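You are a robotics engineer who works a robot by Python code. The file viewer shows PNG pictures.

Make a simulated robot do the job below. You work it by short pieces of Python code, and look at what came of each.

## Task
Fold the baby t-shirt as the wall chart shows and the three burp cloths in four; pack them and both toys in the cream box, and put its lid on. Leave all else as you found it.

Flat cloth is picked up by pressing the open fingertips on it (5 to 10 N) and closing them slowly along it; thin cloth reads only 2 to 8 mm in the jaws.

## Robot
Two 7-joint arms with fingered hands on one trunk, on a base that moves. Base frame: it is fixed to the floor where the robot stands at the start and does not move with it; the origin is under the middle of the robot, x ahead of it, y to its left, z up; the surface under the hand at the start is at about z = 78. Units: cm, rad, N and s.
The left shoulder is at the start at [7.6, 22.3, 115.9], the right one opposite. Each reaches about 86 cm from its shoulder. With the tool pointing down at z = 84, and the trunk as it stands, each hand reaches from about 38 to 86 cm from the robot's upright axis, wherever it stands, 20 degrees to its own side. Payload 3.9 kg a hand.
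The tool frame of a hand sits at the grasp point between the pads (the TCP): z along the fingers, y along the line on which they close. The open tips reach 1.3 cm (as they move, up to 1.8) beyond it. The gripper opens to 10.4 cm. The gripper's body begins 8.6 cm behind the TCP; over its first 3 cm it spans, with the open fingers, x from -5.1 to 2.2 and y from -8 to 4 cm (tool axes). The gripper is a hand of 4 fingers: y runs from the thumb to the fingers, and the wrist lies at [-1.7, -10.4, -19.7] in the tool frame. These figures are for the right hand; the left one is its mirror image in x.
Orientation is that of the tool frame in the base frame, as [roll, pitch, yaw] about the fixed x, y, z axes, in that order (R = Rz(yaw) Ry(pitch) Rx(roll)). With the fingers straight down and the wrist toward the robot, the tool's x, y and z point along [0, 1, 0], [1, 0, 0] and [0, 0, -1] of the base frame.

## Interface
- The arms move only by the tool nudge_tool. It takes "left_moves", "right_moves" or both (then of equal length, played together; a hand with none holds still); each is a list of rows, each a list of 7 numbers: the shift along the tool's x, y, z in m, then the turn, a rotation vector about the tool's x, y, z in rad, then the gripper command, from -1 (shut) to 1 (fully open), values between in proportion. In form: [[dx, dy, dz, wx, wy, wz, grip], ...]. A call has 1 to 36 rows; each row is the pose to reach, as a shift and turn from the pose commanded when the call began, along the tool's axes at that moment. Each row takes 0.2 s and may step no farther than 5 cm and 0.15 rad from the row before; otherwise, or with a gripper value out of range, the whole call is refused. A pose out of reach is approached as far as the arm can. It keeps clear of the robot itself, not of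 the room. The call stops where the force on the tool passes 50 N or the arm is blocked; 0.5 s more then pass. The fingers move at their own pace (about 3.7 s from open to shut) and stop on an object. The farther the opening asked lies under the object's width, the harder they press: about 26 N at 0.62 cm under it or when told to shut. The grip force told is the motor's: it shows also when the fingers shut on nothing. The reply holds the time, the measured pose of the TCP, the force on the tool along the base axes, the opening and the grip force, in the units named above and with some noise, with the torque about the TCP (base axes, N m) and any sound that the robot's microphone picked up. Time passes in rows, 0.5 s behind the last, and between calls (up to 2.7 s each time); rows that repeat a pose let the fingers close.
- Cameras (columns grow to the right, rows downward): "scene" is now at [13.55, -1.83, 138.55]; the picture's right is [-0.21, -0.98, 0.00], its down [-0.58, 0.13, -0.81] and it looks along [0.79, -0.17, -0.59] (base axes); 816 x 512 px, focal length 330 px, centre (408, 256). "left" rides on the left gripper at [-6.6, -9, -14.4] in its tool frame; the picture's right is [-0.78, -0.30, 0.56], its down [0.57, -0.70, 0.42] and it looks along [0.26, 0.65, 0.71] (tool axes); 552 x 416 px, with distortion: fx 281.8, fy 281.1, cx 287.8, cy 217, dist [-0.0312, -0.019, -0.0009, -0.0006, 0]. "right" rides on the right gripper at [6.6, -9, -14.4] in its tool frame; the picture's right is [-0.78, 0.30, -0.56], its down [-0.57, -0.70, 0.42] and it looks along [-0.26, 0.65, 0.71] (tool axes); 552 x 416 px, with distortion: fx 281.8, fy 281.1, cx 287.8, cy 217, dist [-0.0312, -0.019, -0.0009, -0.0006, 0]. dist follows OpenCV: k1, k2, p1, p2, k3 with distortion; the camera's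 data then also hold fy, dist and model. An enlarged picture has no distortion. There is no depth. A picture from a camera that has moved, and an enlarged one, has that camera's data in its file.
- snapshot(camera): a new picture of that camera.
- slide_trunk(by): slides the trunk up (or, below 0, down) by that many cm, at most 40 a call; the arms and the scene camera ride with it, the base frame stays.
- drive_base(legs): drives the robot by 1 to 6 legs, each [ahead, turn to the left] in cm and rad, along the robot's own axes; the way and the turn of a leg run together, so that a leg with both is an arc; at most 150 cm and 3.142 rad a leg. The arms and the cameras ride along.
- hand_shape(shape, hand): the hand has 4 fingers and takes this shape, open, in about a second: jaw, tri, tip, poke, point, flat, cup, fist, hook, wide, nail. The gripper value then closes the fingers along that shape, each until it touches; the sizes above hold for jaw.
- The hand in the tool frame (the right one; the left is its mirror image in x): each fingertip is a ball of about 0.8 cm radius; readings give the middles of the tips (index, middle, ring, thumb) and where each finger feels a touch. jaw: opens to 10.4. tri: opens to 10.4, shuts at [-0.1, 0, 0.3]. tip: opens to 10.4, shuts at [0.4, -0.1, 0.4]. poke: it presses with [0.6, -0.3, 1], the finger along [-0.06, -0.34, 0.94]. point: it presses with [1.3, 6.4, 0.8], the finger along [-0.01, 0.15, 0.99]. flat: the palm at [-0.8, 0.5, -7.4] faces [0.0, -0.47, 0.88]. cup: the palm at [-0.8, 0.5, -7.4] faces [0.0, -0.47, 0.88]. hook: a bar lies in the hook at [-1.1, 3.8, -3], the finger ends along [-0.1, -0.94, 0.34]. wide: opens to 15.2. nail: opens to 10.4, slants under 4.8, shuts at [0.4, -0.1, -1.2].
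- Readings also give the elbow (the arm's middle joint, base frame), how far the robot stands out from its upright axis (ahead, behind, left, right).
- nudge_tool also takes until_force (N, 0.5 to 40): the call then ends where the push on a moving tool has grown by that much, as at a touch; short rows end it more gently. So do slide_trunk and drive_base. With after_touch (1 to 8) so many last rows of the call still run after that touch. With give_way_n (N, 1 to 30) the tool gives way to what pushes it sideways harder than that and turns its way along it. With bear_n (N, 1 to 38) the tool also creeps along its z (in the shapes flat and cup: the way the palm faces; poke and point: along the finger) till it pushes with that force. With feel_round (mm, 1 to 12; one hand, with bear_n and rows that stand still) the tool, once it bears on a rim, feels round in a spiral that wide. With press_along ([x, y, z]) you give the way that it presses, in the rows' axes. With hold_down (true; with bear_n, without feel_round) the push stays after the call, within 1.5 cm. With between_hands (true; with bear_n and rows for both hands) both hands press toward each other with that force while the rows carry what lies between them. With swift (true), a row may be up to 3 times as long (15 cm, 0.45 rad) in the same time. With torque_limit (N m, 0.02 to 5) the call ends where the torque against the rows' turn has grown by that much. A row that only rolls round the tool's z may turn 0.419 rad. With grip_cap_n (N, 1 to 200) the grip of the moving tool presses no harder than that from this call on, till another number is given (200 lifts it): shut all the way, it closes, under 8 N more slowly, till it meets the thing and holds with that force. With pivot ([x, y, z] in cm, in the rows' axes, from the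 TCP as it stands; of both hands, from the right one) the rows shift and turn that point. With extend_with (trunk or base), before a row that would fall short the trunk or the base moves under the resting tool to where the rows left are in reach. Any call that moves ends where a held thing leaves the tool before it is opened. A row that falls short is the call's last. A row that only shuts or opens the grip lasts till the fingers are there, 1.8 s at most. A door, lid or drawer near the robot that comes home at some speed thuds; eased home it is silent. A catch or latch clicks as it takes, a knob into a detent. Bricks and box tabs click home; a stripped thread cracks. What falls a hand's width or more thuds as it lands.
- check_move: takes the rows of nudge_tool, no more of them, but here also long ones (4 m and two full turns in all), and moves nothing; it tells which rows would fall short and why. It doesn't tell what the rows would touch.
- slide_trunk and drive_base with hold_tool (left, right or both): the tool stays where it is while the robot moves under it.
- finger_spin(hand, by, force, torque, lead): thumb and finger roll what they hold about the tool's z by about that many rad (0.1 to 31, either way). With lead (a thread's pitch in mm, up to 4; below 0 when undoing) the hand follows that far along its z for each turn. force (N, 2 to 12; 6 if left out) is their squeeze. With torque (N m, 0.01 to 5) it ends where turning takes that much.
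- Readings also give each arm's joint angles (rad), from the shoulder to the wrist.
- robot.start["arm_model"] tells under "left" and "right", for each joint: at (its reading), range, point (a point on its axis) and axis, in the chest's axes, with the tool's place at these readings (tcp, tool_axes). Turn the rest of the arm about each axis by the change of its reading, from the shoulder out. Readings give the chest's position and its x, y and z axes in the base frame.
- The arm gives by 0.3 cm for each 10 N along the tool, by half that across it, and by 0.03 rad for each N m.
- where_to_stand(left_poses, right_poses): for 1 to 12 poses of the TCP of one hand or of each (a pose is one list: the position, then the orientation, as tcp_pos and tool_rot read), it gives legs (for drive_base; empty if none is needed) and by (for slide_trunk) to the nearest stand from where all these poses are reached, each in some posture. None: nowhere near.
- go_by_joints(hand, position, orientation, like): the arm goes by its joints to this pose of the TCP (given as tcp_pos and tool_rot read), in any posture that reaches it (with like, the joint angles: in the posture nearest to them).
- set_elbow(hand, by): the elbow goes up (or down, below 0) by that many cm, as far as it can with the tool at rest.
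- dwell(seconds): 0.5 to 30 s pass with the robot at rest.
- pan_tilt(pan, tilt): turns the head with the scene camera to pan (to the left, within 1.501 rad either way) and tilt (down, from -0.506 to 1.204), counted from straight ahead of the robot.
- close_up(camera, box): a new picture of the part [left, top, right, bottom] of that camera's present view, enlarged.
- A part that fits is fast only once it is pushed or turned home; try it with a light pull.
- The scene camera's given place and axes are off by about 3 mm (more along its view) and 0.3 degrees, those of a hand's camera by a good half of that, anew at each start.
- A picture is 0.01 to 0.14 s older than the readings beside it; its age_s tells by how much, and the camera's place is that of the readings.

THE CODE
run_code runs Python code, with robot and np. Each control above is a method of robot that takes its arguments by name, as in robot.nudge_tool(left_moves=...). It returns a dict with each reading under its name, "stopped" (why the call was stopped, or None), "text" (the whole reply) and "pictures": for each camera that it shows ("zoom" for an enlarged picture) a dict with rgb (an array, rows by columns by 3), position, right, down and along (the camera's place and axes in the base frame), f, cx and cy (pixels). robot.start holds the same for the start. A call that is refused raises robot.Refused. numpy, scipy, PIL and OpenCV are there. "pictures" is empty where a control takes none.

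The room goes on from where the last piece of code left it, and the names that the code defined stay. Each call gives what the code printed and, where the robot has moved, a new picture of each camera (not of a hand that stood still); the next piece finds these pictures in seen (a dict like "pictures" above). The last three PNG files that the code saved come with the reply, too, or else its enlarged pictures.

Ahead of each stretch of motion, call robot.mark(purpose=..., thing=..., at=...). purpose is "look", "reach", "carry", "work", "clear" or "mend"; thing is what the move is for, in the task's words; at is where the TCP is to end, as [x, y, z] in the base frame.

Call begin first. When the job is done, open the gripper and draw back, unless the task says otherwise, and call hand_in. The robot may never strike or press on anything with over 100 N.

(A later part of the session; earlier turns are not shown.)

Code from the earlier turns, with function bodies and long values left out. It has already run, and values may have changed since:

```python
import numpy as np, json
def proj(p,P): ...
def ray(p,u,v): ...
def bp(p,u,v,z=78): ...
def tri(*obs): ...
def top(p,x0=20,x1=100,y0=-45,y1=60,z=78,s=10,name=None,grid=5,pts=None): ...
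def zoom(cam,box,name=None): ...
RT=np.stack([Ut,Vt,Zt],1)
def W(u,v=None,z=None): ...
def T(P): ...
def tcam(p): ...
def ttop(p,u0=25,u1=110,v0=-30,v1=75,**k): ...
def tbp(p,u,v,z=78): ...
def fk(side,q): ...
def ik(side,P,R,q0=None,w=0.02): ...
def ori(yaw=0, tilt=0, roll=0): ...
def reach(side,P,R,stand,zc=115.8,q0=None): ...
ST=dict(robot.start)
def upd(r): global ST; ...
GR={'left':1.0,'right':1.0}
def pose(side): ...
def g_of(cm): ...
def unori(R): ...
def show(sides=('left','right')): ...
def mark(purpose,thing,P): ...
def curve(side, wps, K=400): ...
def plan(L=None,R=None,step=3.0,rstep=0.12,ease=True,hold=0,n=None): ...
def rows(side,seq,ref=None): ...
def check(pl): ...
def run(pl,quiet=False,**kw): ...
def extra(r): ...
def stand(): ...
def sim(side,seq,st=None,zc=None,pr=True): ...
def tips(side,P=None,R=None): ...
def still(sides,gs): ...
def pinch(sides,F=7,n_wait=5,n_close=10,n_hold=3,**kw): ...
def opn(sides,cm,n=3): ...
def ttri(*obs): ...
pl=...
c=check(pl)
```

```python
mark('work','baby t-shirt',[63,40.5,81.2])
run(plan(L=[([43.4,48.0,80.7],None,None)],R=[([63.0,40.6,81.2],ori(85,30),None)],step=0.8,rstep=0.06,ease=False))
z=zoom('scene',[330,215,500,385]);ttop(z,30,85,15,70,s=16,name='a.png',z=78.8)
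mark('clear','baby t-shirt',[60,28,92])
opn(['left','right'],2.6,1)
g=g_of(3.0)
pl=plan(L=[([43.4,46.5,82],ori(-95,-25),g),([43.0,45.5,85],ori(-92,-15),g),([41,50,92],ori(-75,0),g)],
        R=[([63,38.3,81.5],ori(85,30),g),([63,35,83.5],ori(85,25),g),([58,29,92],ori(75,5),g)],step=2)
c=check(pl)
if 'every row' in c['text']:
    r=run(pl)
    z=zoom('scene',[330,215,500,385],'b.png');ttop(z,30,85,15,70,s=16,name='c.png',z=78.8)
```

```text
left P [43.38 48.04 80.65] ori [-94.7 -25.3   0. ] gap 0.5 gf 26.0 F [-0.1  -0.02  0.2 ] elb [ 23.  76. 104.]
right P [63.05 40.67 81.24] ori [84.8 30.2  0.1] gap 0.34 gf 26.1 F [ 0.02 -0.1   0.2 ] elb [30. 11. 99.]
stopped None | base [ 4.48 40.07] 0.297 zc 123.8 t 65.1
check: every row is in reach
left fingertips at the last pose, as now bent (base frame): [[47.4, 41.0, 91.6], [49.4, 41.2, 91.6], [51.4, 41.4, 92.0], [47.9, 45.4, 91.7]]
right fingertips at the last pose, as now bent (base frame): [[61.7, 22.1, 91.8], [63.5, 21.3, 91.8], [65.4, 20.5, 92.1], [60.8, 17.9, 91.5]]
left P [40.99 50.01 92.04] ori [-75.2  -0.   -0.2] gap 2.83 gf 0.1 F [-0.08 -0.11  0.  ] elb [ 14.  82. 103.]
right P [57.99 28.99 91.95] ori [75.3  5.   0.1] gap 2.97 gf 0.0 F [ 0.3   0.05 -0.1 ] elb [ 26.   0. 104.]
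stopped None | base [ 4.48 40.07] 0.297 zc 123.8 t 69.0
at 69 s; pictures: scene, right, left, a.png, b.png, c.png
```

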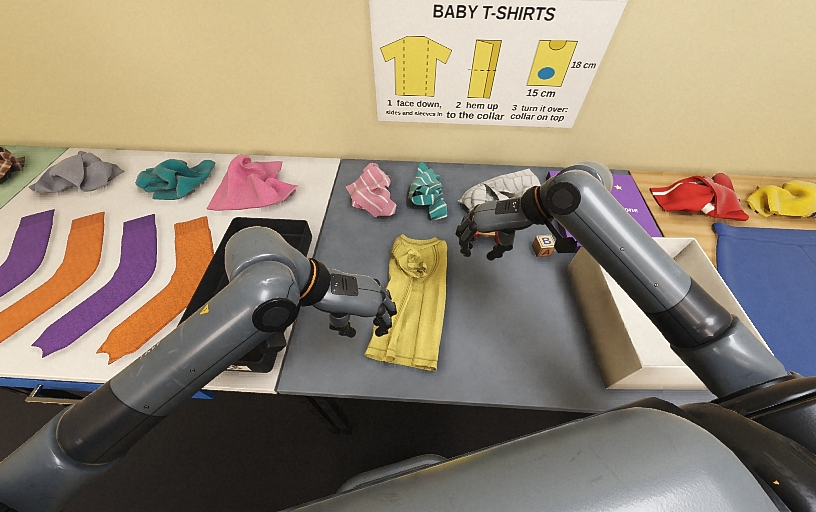

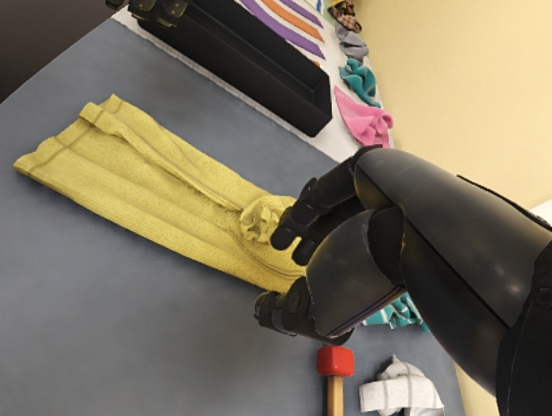

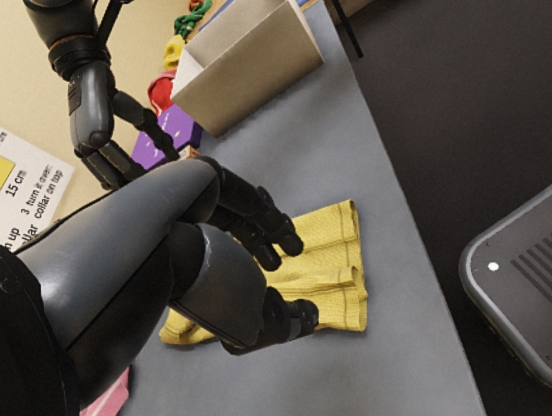

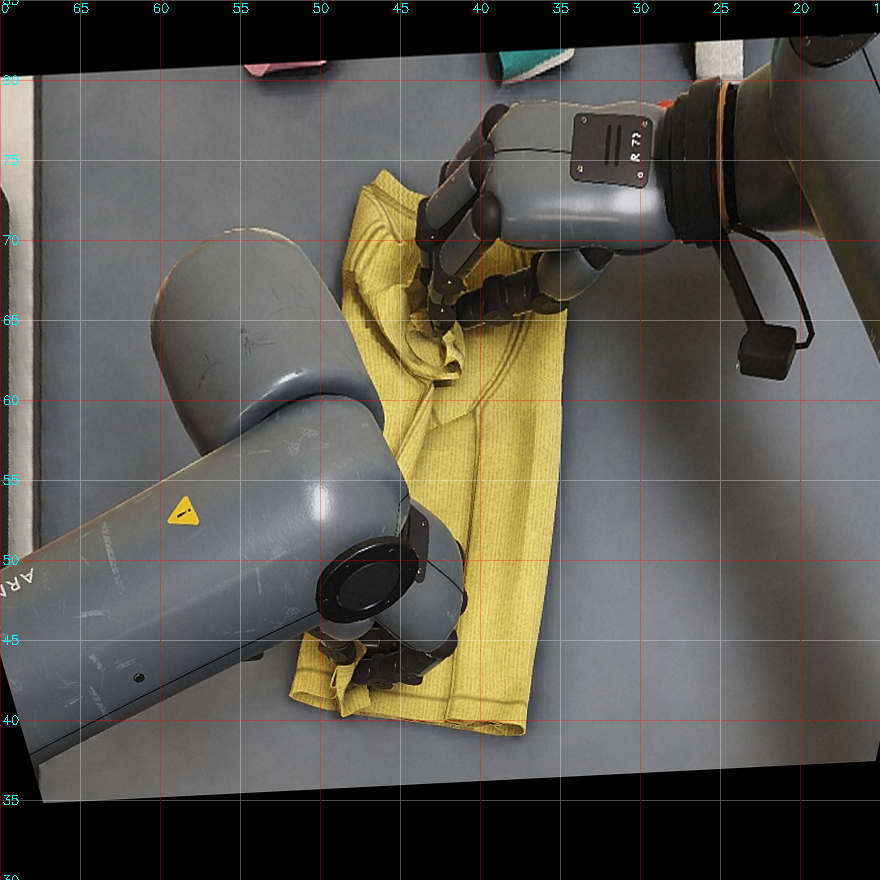

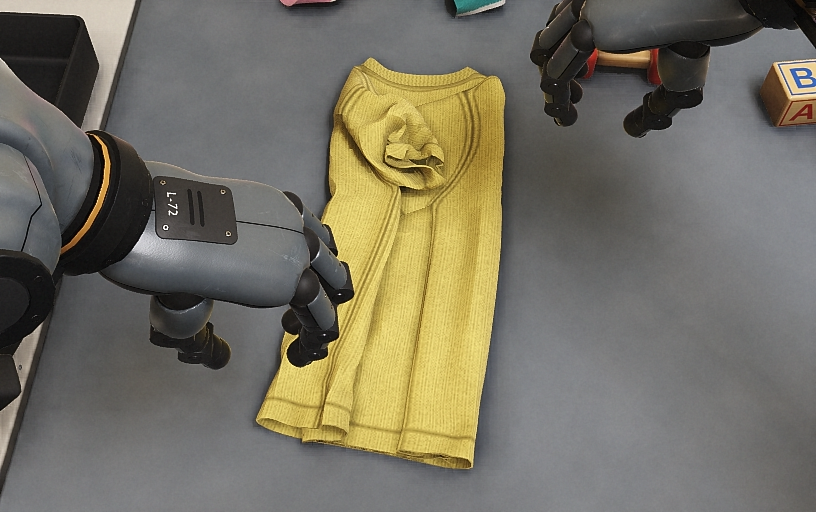

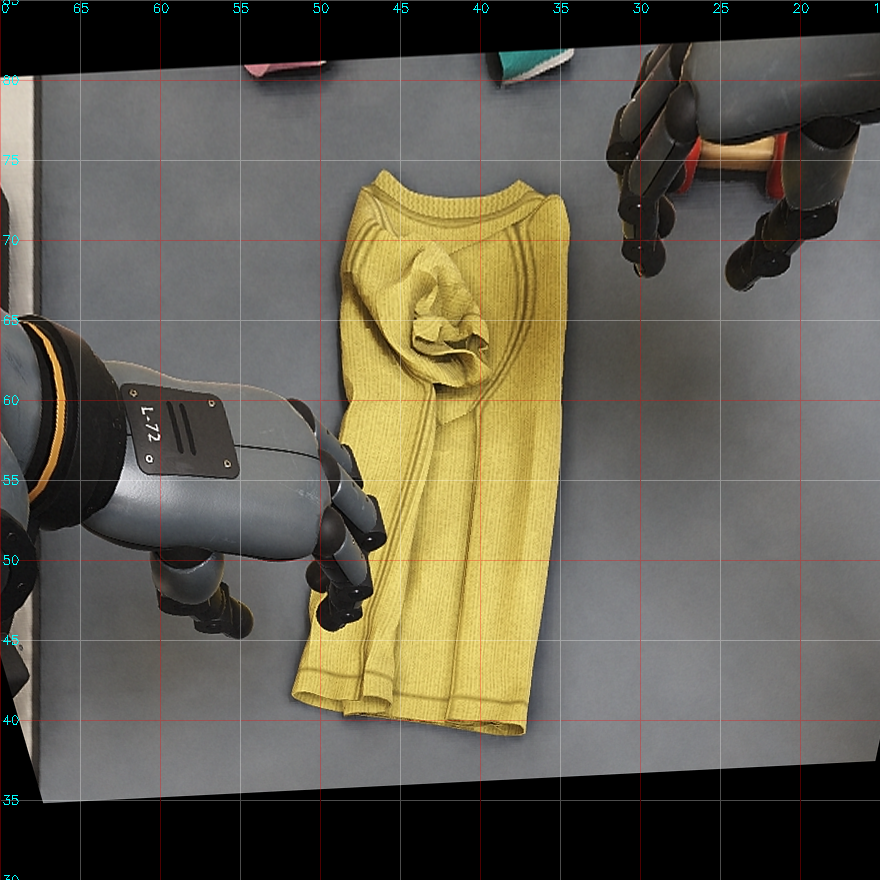

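```python
zs=zoom('scene',[390,238,445,285],'a.png');zr=zoom('right',[215,175,315,260],'b.png');zr2=zoom('right',[0,70,260,300],'c.png')
```

```text
at 69 s; pictures: a.png, b.png, c.png
```

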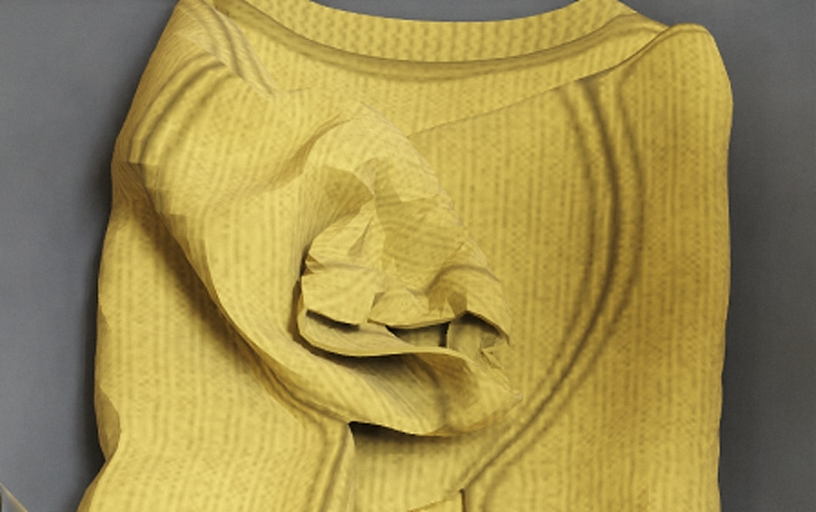

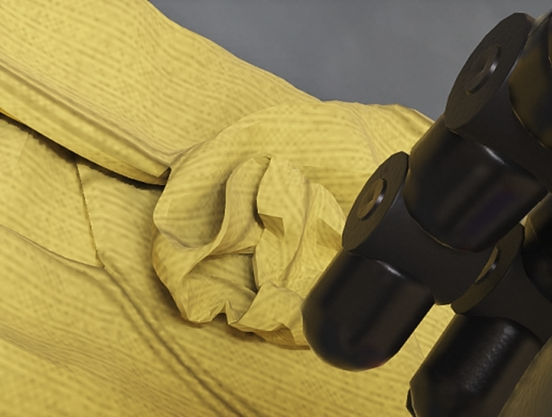

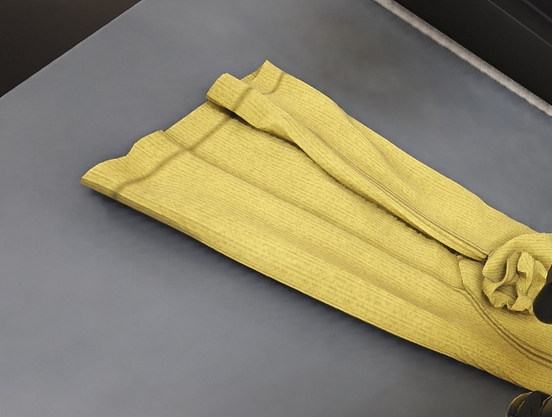

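```python
for a,b in [((302,315),(268,158)),((508,345),(232,320)),((350,422),(165,182)),((463,490),(105,268)),((365,322),(258,215)),((447,325),(255,283))]:
    print(a,ttri((zs,*a),(zr,*b)))
ttop(zs,56,76,32,52,s=36,name='a.png',z=80.5,grid=2);ttop(zr,56,76,32,52,s=36,name='b.png',z=80.5,grid=2)
```

```text
(302, 315) (array([61.97, 43.96, 80.92]), array([0.32, 0.32]))
(508, 345) (array([62.07, 39.46, 79.93]), array([0.35, 0.35]))
(350, 422) (array([59.81, 42.77, 79.87]), array([0.45, 0.45]))
(463, 490) (array([59.  , 40.29, 78.82]), array([0.35, 0.35]))
(365, 322) (array([62.25, 42.59, 80.3 ]), array([0.36, 0.36]))
(447, 325) (array([62.58, 40.81, 79.89]), array([0.33, 0.33]))
at 69 s; pictures: a.png, b.png
```

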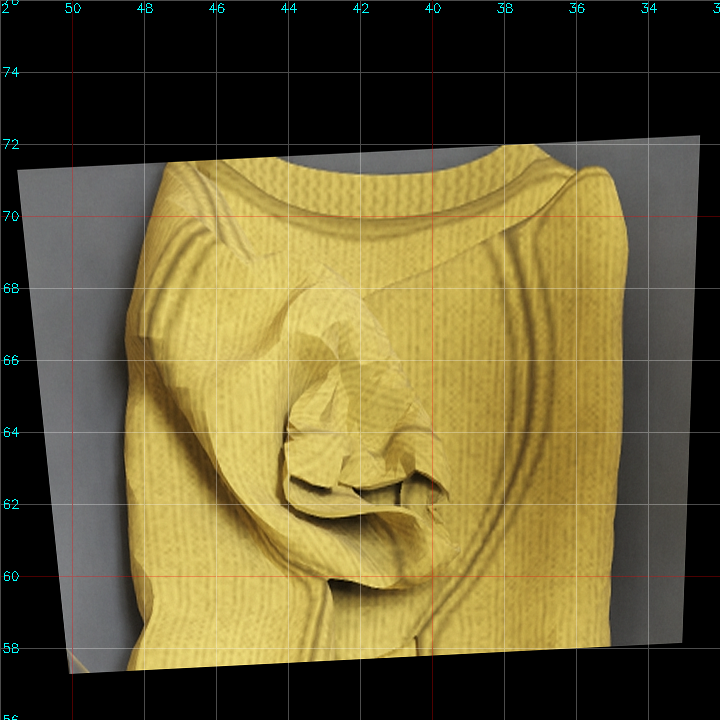

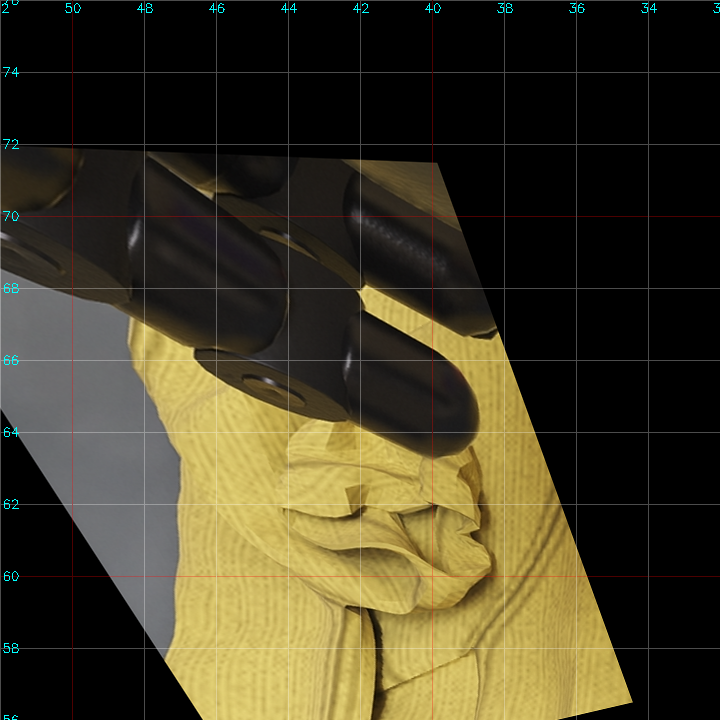

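```python
mark('mend','baby t-shirt sleeve',[62.6,41.8,80])
Rr=ori(90,-4)
run(plan(R=[([61.5,42,86],ori(88,-3),g_of(0.8)),([62.4,45.4,82.5],Rr,g_of(0.5)),([62.4,45.4,80.2],Rr,g_of(0.5))],step=2.6))
P,R_=pose('right')
seq=[(P,R_,GR['right'])]*3+[(P-R_[:,1]*(gp-0.5)/2,R_,g_of(gp)) for gp in np.linspace(0.5,7.8,16)[1:]]
r=run({'right':seq},bear_n=3)
P,R_=pose('right')
mark('clear','baby t-shirt',[56,27,91])
run(plan(R=[(P+[0,0,4],R_,None),([56,27,91],ori(50),g_of(4))],step=3))
z=zoom('scene',[330,215,500,385],'b.png');ttop(z,30,85,15,70,s=16,name='c.png',z=78.8)
```

```text
right P [62.47 45.42 80.18] ori [89.6 -3.9 -0.1] gap 0.31 gf 2.1 F [ 0.21 -0.07  0.2 ] elb [ 37.  14. 102.]
stopped None | base [ 4.48 40.07] 0.297 zc 123.8 t 71.8
right P [62.46 41.74 80.5 ] ori [89.6 -3.9 -0.1] gap 7.84 gf 0.1 F [ 0.02 -0.1   0.3 ] elb [ 36.  11. 103.]
stopped None | base [ 4.48 40.07] 0.297 zc 123.8 t 76.0
right P [56.05 26.99 91.01] ori [50.2  0.  -0. ] gap 4.06 gf 0.1 F [ 0.21 -0.07 -0.1 ] elb [ 21.  -0. 104.]
stopped None | base [ 4.48 40.07] 0.297 zc 123.77 t 78.5
at 78 s; pictures: scene, right, b.png, c.png
```

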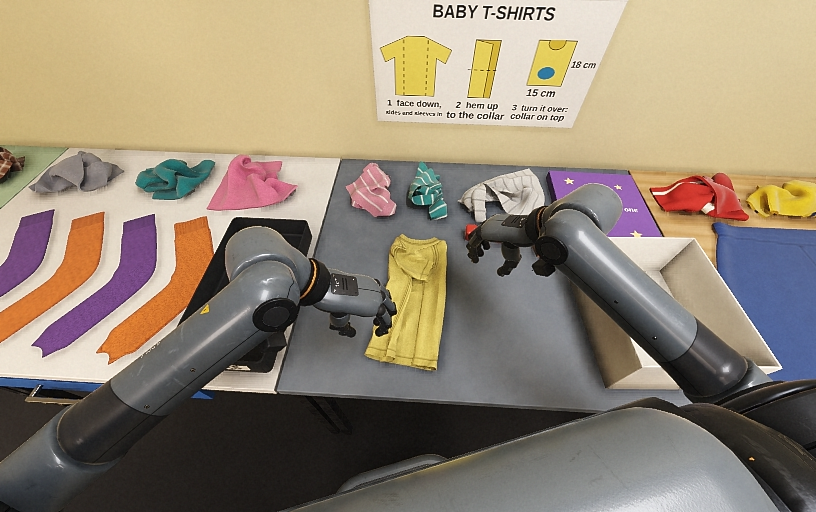

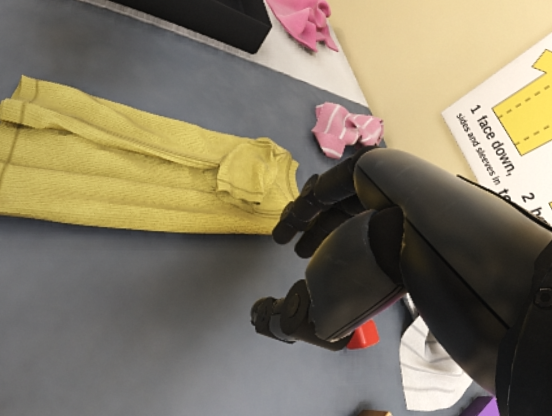

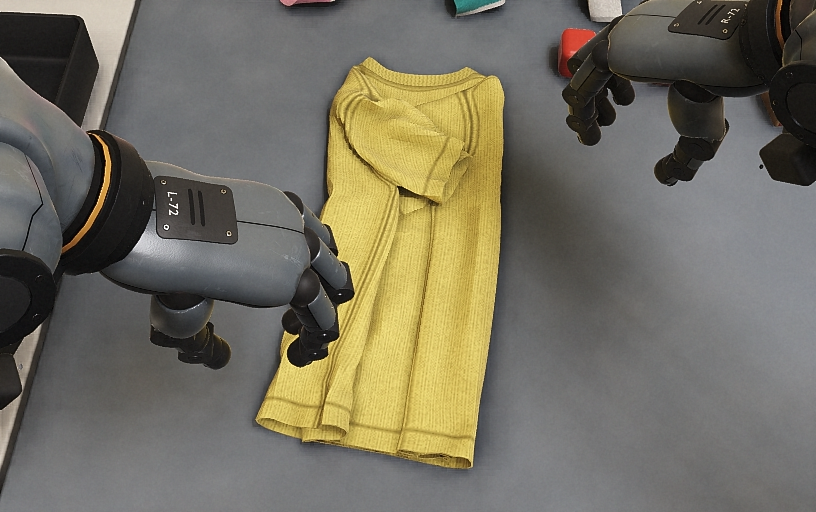

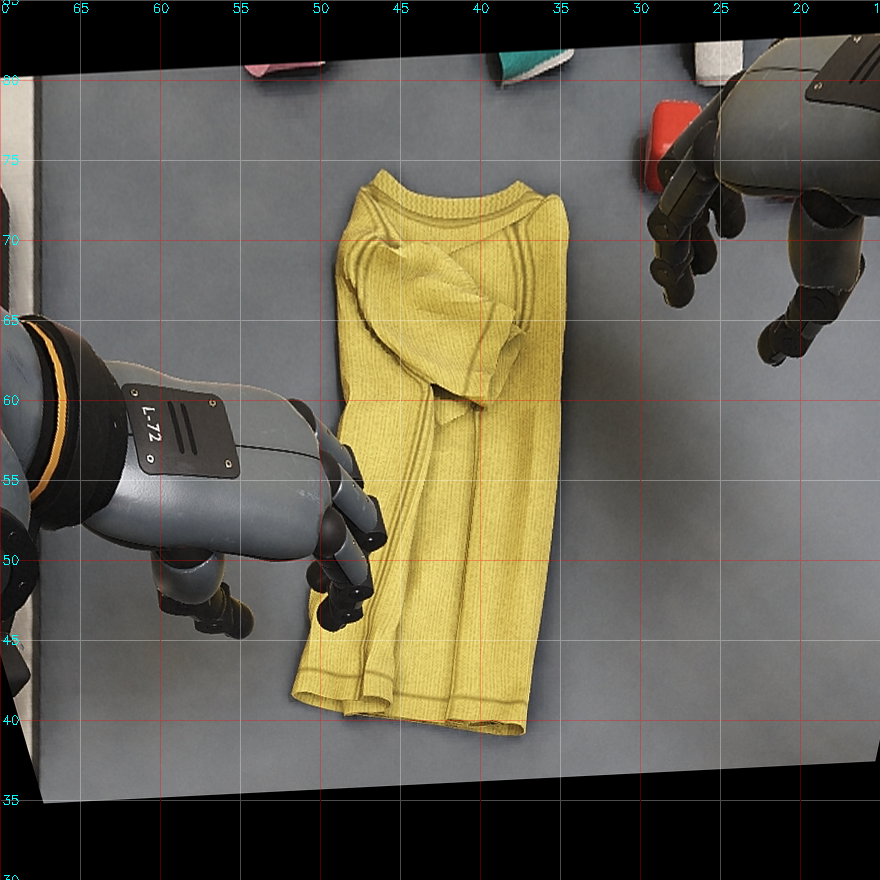

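```python
mark('reach','baby t-shirt hem',[41,44.4,82])
pl=plan(L=[([42,61,96],ori(-50),g_of(3.6)),([43,67,98],ori(-25),g_of(3.6))],R=[([46,37,89],ori(15),g_of(4)),([41,44.4,82.3],ori(-8),g_of(4))],step=3.5,rstep=0.13)
c=check(pl)
if 'every row' in c['text']:
    r=run(pl)
    ttop(seen['right'],33,60,30,58,s=30,name='a.png',z=78.5,grid=2,pts=tips('right'))
```

```text
check: every row is in reach
left fingertips at the last pose, as now bent (base frame): [[54.1, 57.7, 97.6], [55.2, 59.4, 97.6], [56.3, 61.0, 98.0], [50.6, 61.1, 97.7]]
right fingertips at the last pose, as now bent (base frame): [[50.2, 37.7, 81.9], [49.6, 35.7, 81.9], [49.0, 33.7, 82.2], [44.5, 38.4, 82.0]]
left P [43.02 67.01 98.02] ori [-24.8   0.3  -0.2] gap 3.39 gf 0.0 F [-0.08 -0.11 -0.1 ] elb [  4.  86. 105.]
right P [40.99 44.4  82.26] ori [-8.1  0.2 -0.2] gap 4.09 gf 0.0 F [ 0.28  0.14 -0.2 ] elb [12. 16. 96.]
stopped None | base [ 4.48 40.07] 0.297 zc 123.81 t 81.1
at 81 s; pictures: scene, right, left, a.png
```

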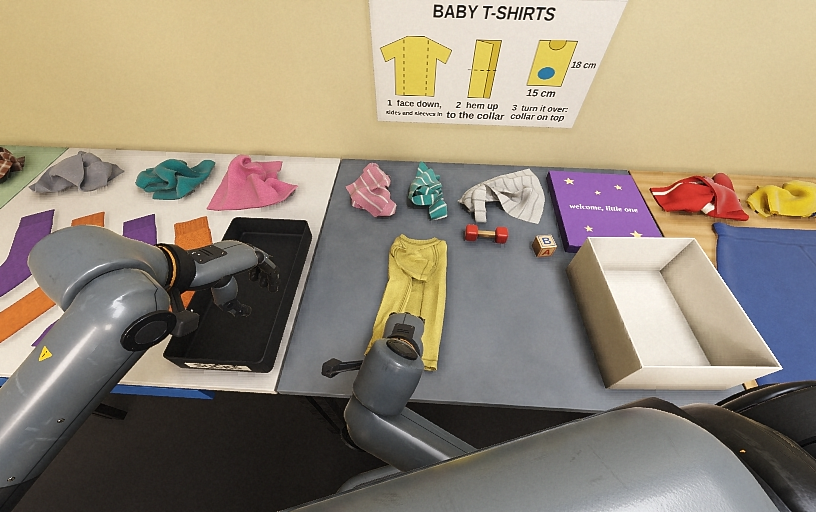

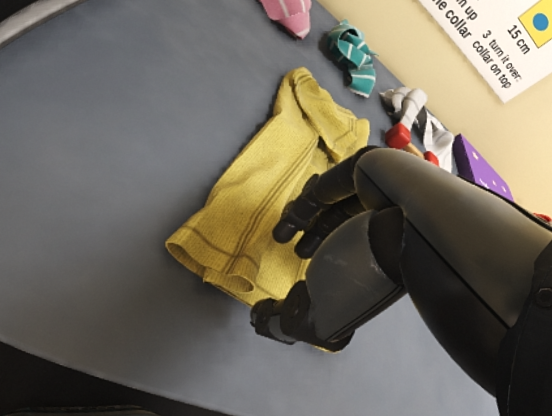

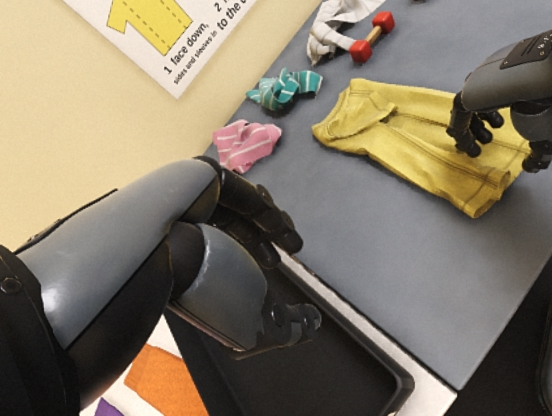

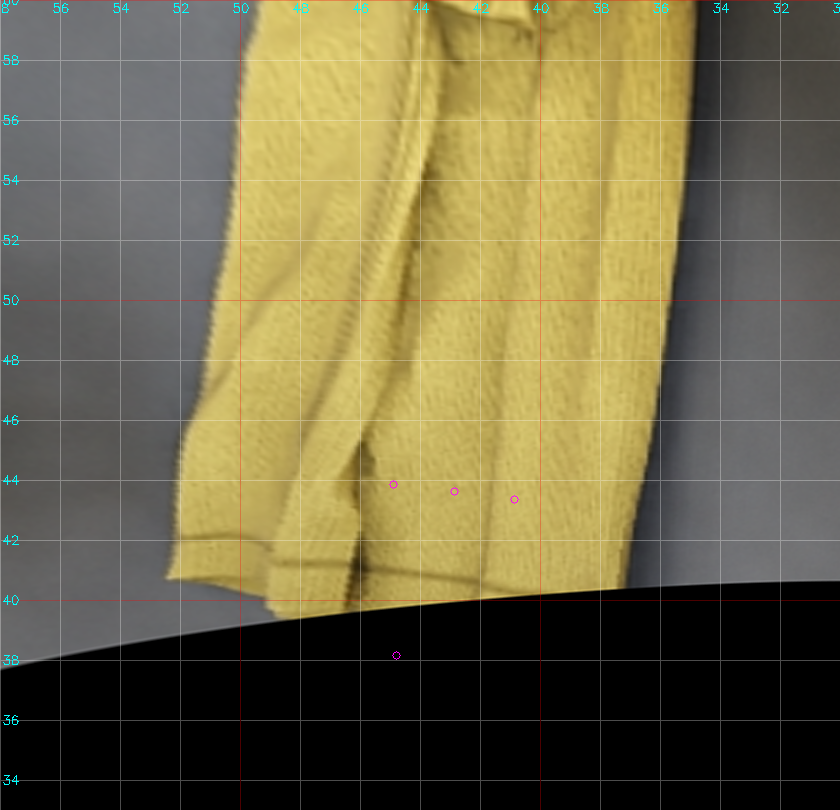

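```python
def snap(c): return robot.snapshot(camera=c)['pictures'][c]
ttop(snap('right'),33,60,30,58,s=30,name='a.png',z=78.4,grid=2,pts=tips('right'))
zb=zoom('scene',[540,160,816,400],'b.png')
```

```text
at 81 s; pictures: a.png, b.png
```

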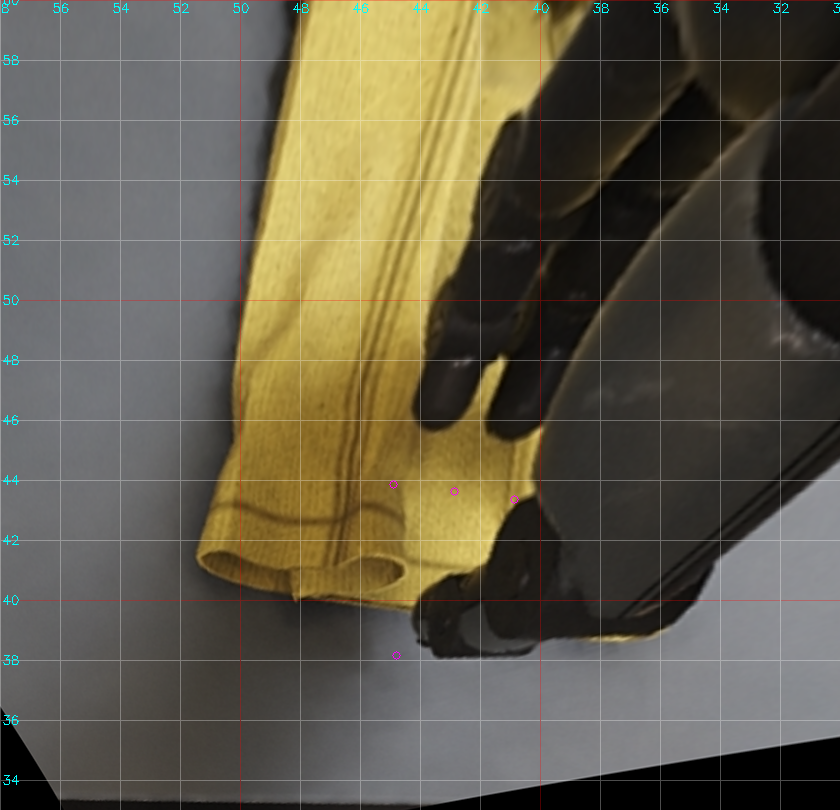

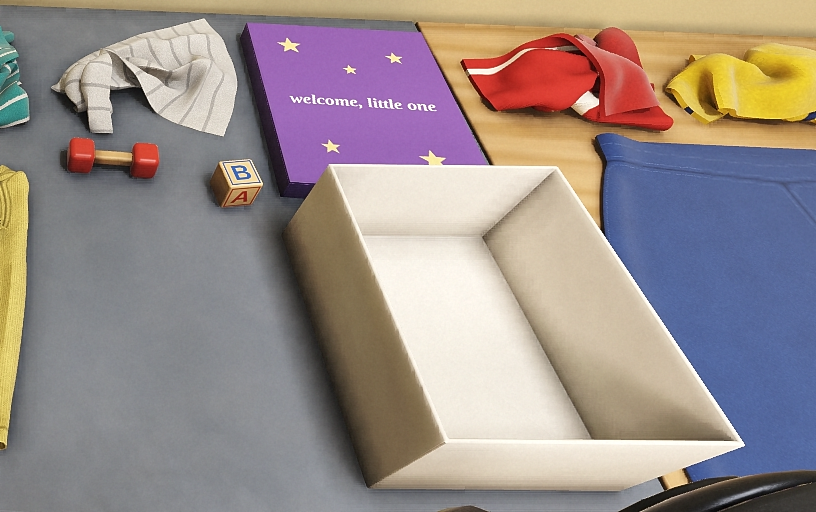

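```python
print('bottom',[tbp(zb,*q,78) for q in [(369,488),(622,490),(284,232)]])
for h in (89.3,89.8,90.3): print(h,[tbp(zb,*q,h)[:2] for q in [(444,441),(744,444),(557,168),(329,165)]])
mark('reach','baby t-shirt hem',[41.5,44.4,79.4])
run(plan(R=[([41.5,44.4,79.7],ori(-8),g_of(3.6))],step=1.3,ease=False))
mark('work','baby t-shirt hem',[43,44.2,86])
r=pinch(['right'],7,n_wait=3,n_close=8,n_hold=2)
zoom('right',[150,200,360,370],'a.png')
if ST['right_finger_gap']>0.2:
    run(plan(R=[([41.8,44.4,82],ori(-8),None),([43.3,44.2,87],ori(-8),None)],step=2))
    zoom('right',[130,180,380,400],'b.png');zoom('left',[400,80,552,230],'c.png')
```

```text
bottom [array([37.53,  4.3 , 78.  ]), array([ 38.51, -18.49,  78.  ]), array([65.86,  5.17, 78.  ])]
89.3 [array([37.97,  3.7 ]), array([ 38.91, -19.57]), array([ 67.1 , -18.42]), array([66.33,  4.76])]
89.8 [array([37.78,  4.05]), array([ 38.72, -19.01]), array([ 66.64, -17.88]), array([65.88,  5.09])]
90.3 [array([37.59,  4.39]), array([ 38.52, -18.46]), array([ 66.19, -17.33]), array([65.43,  5.43])]
right P [41.51 44.37 79.73] ori [-8.1 -0.4 -0.3] gap 3.72 gf 0.0 F [-0.17 -0.23  0.2 ] elb [13. 15. 96.]
stopped None | base [ 4.48 40.07] 0.297 zc 123.81 t 81.9
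right P [41.57 44.4  79.46] ori [-8.1  0.   0. ] gap 0.62 gf 26.1 F [ 1.49 -0.48  7.1 ] elb [12. 15. 96.]
stopped None | base [ 4.48 40.07] 0.297 zc 123.81 t 86.3
{'left_mean force': [-0.17, 0.04, -0.1], 'right_mean force': [0.3, -0.58, 6.5], "right joints allow a turn about the tool's z of": [0.524, -6.283]}
right P [43.27 44.13 86.69] ori [-8.  -0.4 -0.2] gap 0.08 gf 26.4 F [ 0.11 -0.08 -0.2 ] elb [15. 16. 95.]
stopped None | base [ 4.48 40.07] 0.297 zc 123.81 t 88.5
at 89 s; pictures: scene, right, a.png, b.png, c.png
```

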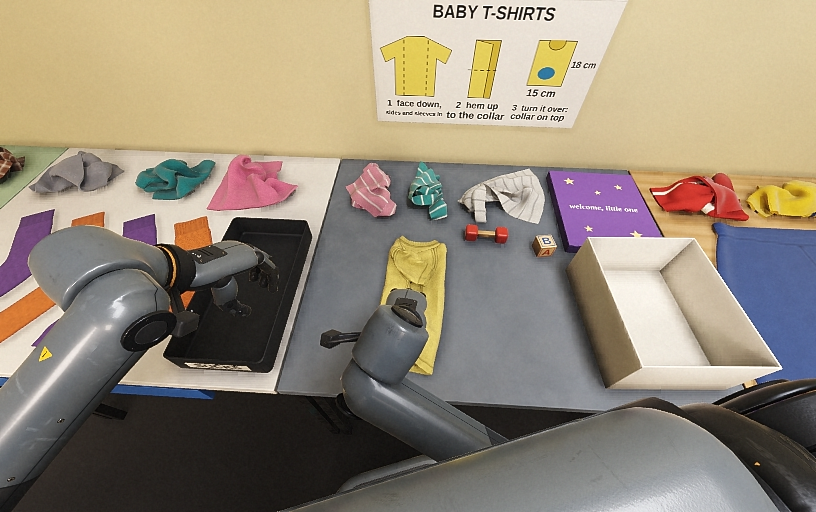

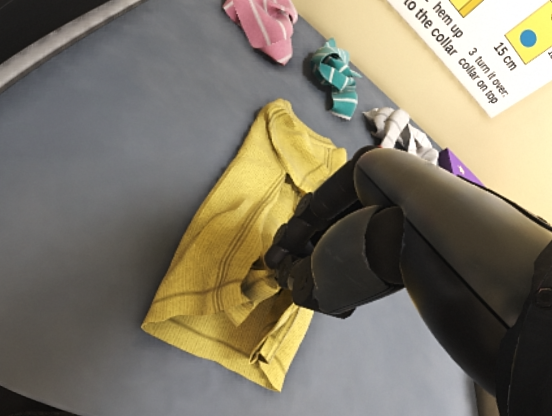

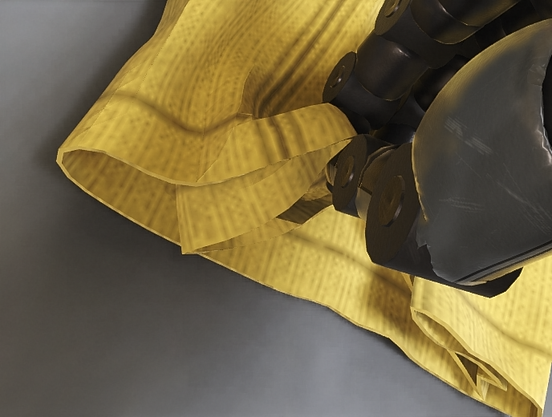

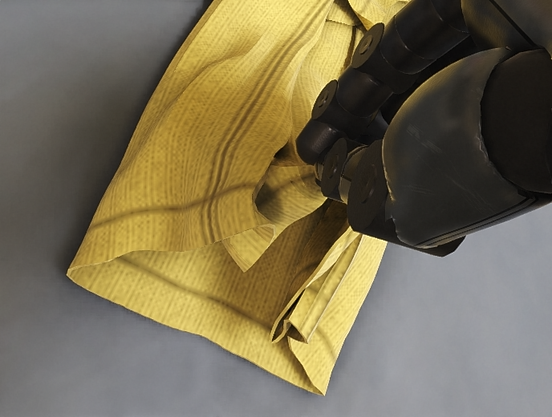

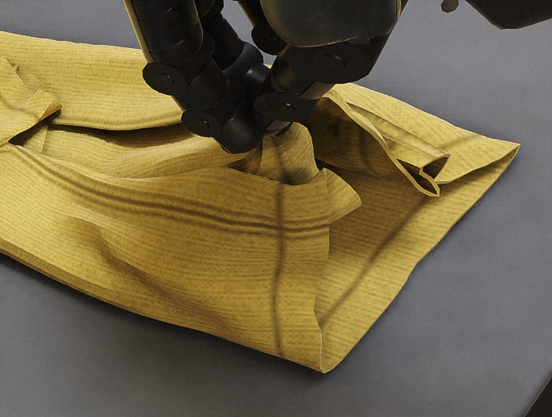

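```python
mark('mend','baby t-shirt hem',[41.5,44.4,80])
run(plan(R=[([41.9,44.4,82.5],ori(-8),None),([41.5,44.4,80.0],ori(-8),None)],step=2))
opn(['right'],4.0,1)
run(plan(R=[([42,43.4,83],ori(-8,3),g_of(4.8))],step=1.5,ease=False))
zoom('right',[130,180,380,400],'b.png');zoom('left',[400,80,552,230],'c.png')
ttop(snap('right'),33,60,30,58,s=30,name='a.png',z=78.4,grid=2,pts=tips('right'))
```

```text
right P [41.52 44.42 80.  ] ori [-8.   0.   0.3] gap 0.08 gf 25.9 F [ 0.21 -0.07  0.1 ] elb [14. 14. 96.]
stopped None | base [ 4.48 40.07] 0.297 zc 123.85 t 91.4
right P [41.94 43.45 83.01] ori [-8.   2.9 -0. ] gap 4.65 gf 0.0 F [ 0.31 -0.05 -0.5 ] elb [14. 14. 96.]
stopped None | base [ 4.48 40.07] 0.297 zc 123.84 t 93.7
at 94 s; pictures: scene, right, b.png, c.png, a.png
```

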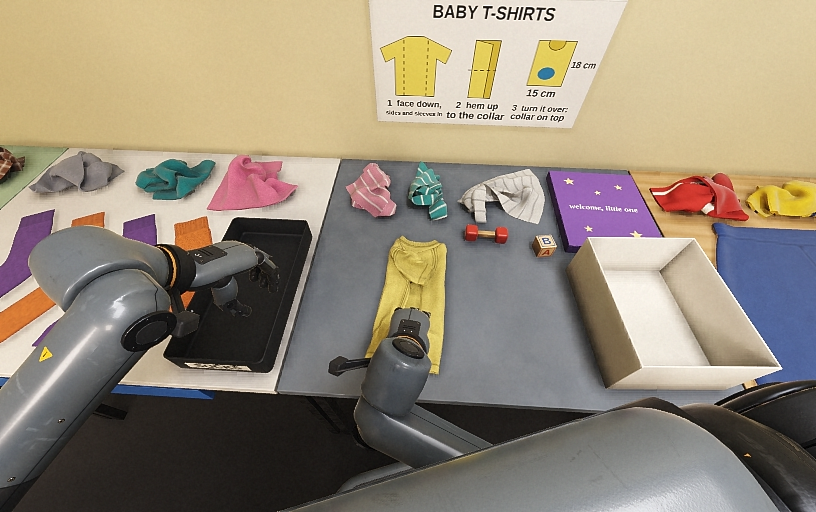

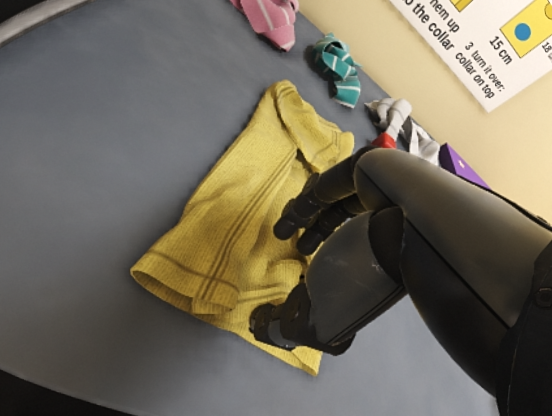

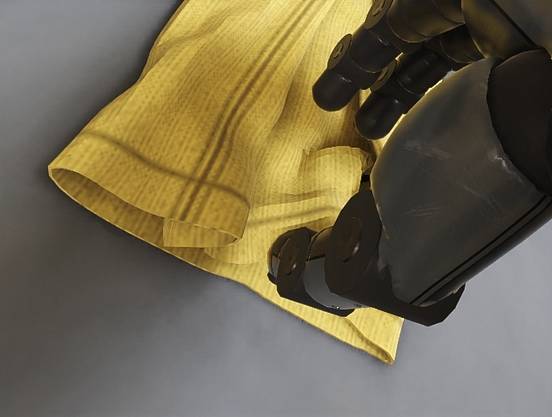

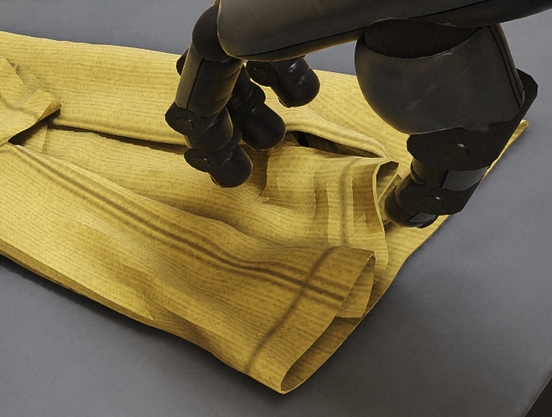

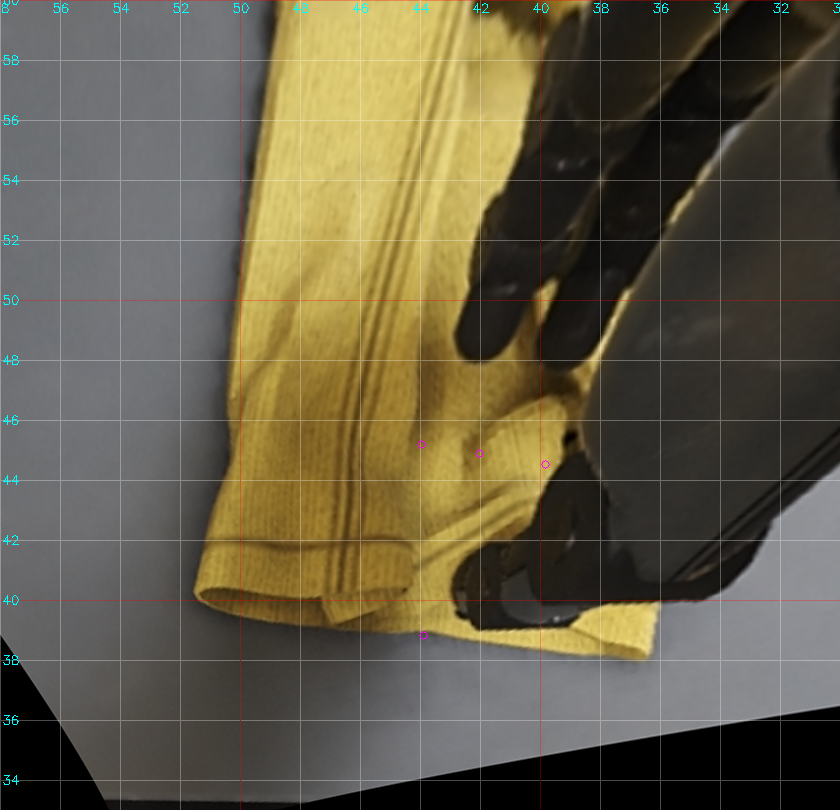

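```python
def bal(side):
    P,R=pose(side);F=np.array(ST[side+'_wrist_force'])@RT;M=np.array(ST[side+'_moment'])@RT
    Fz=F[2];cop=np.array([-M[1],M[0],0])/max(Fz,0.5)*100
    print(side,'Fz',round(Fz,1),'centre of push in tool x,y',(R.T@cop)[:2].round(1),{k:v for k,v in ST.items() if 'touch' in k and side in k},ST[side+'_fingertips'])
mark('mend','baby t-shirt hem',[42.9,42.9,79.4])
run(plan(R=[([42.9,42.9,80.0],ori(-8,3),g_of(4.6))],step=1.3,ease=False))
r=upd(robot.nudge_tool(**still(['right'],[GR['right']]*6),bear_n=9));show(['right']);bal('right')
zoom('left',[420,100,540,210],'c.png')
```

```text
right P [42.97 42.82 79.92] ori [-8.   3.3  0. ] gap 4.56 gf 0.0 F [0.17 0.23 0.2 ] elb [14. 13. 96.]
stopped None | base [ 4.48 40.07] 0.297 zc 123.84 t 94.7
right P [43.05 42.88 79.73] ori [-8.   3.   0.2] gap 4.54 gf 0.1 F [-0.11 -0.62  8.8 ] elb [14. 13. 96.]
stopped None | base [ 4.48 40.07] 0.297 zc 123.84 t 96.3
right Fz 8.8 centre of push in tool x,y [ 0.5 -3.5] {} [[0.95, 2.98, 0.41], [-1.03, 3.08, 0.41], [-3.24, 3.06, 0.13], [-0.01, -3.17, 0.3]]
at 96 s; pictures: scene, right, c.png
```

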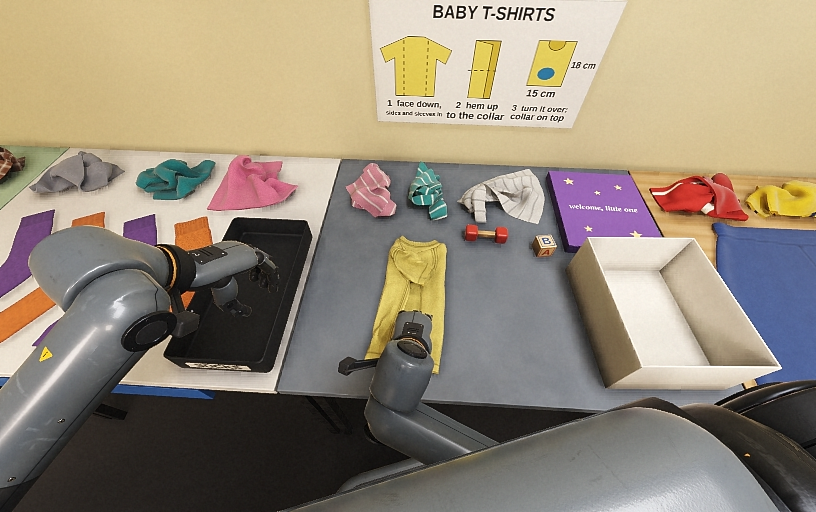

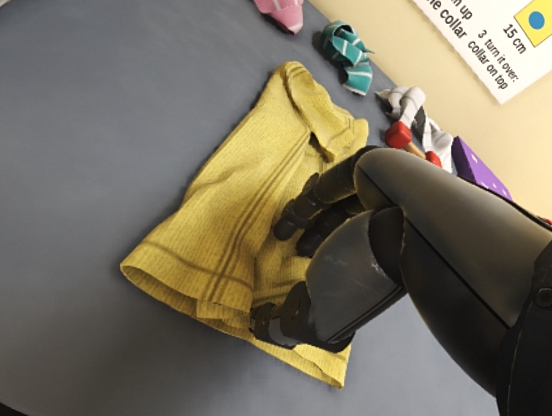

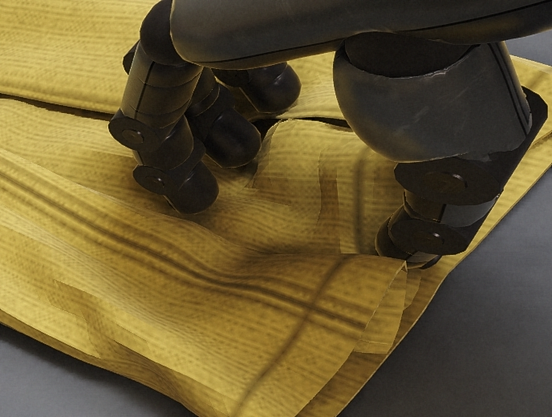

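```python
def tiltpress(side,deg,F=9,n=4):
    rr=[[0,0,0,float(-np.radians(deg)*min(1,(k+1)/2)),0,0,GR[side]] for k in range(n)]
    r=upd(robot.nudge_tool(**{side+'_moves':rr},bear_n=F));show([side]);bal(side)
tiltpress('right',-3.0,n=5)
zoom('left',[420,100,540,210],'c.png')
```

```text
right P [43.07 42.87 79.54] ori [-7.9  0.2  0. ] gap 4.54 gf 0.1 F [ 0.27 -1.07 10.4 ] elb [14. 14. 96.]
stopped None | base [ 4.48 40.07] 0.297 zc 123.85 t 97.8
right Fz 10.4 centre of push in tool x,y [ 0.1 -2.4] {} [[1.05, 3.1, 0.46], [-1.09, 3.01, 0.42], [-3.24, 3.07, 0.02], [-0.01, -3.17, 0.3]]
at 98 s; pictures: scene, c.png
```

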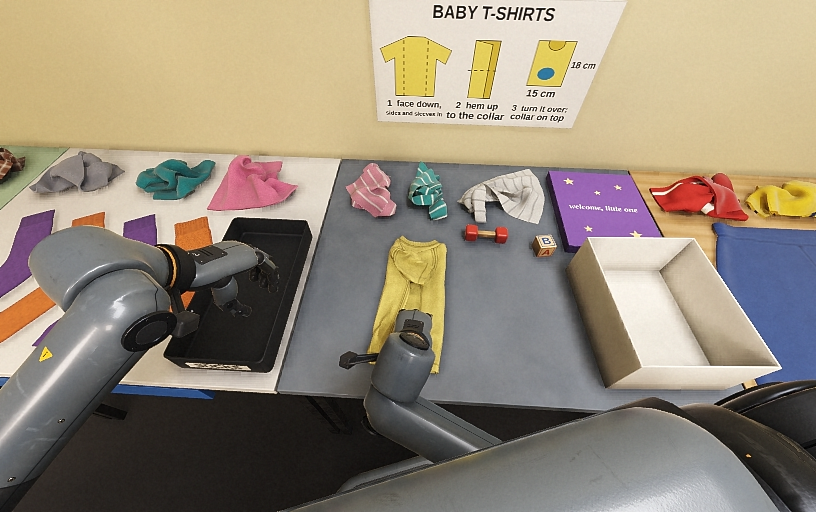

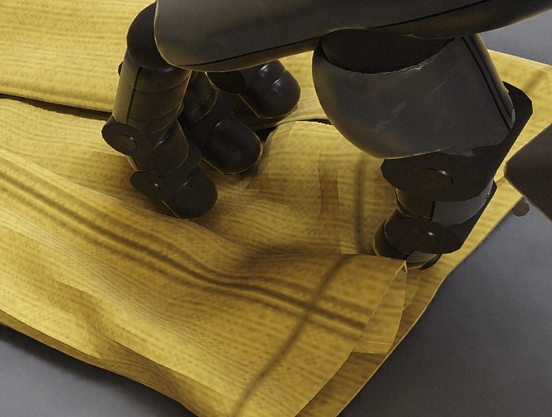

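```python
mark('work','baby t-shirt hem',[44,42.8,86])
a=float(np.radians(1.2))
gs=[GR['right']]+list(np.linspace(GR['right'],-1,11)[1:])+[-1]*3
r=upd(robot.nudge_tool(right_moves=[[0,0,0,a,0,0,float(g)] for g in gs],bear_n=9));GR['right']=-1.0;show(['right']);bal('right')
zoom('right',[150,200,360,370],'a.png')
run(plan(R=[([43.2,42.9,82],ori(-8),None),([44.2,42.8,85.5],ori(-8),None)],step=2))
zoom('right',[130,180,380,400],'b.png');zoom('left',[400,80,552,230],'c.png')
```

```text
right P [43.18 42.89 79.41] ori [-8.  -0.2 -0. ] gap 0.7 gf 26.2 F [ 2.16 -0.88  9.6 ] elb [14. 14. 96.]
stopped None | base [ 4.48 40.07] 0.297 zc 123.85 t 102.6
right Fz 9.6 centre of push in tool x,y [0.2 1.1] {} [[0.78, 1.09, 0.38], [-1.14, 1.04, 0.33], [-3.02, 0.78, 0.01], [-0.03, -0.29, -0.01]]
right P [44.09 42.73 85.05] ori [-7.9 -0.8 -0.2] gap 0.67 gf 25.7 F [ 0.11 -0.08 -0.5 ] elb [15. 15. 95.]
stopped None | base [ 4.48 40.07] 0.297 zc 123.82 t 104.9
at 106 s; pictures: scene, right, a.png, b.png, c.png
```

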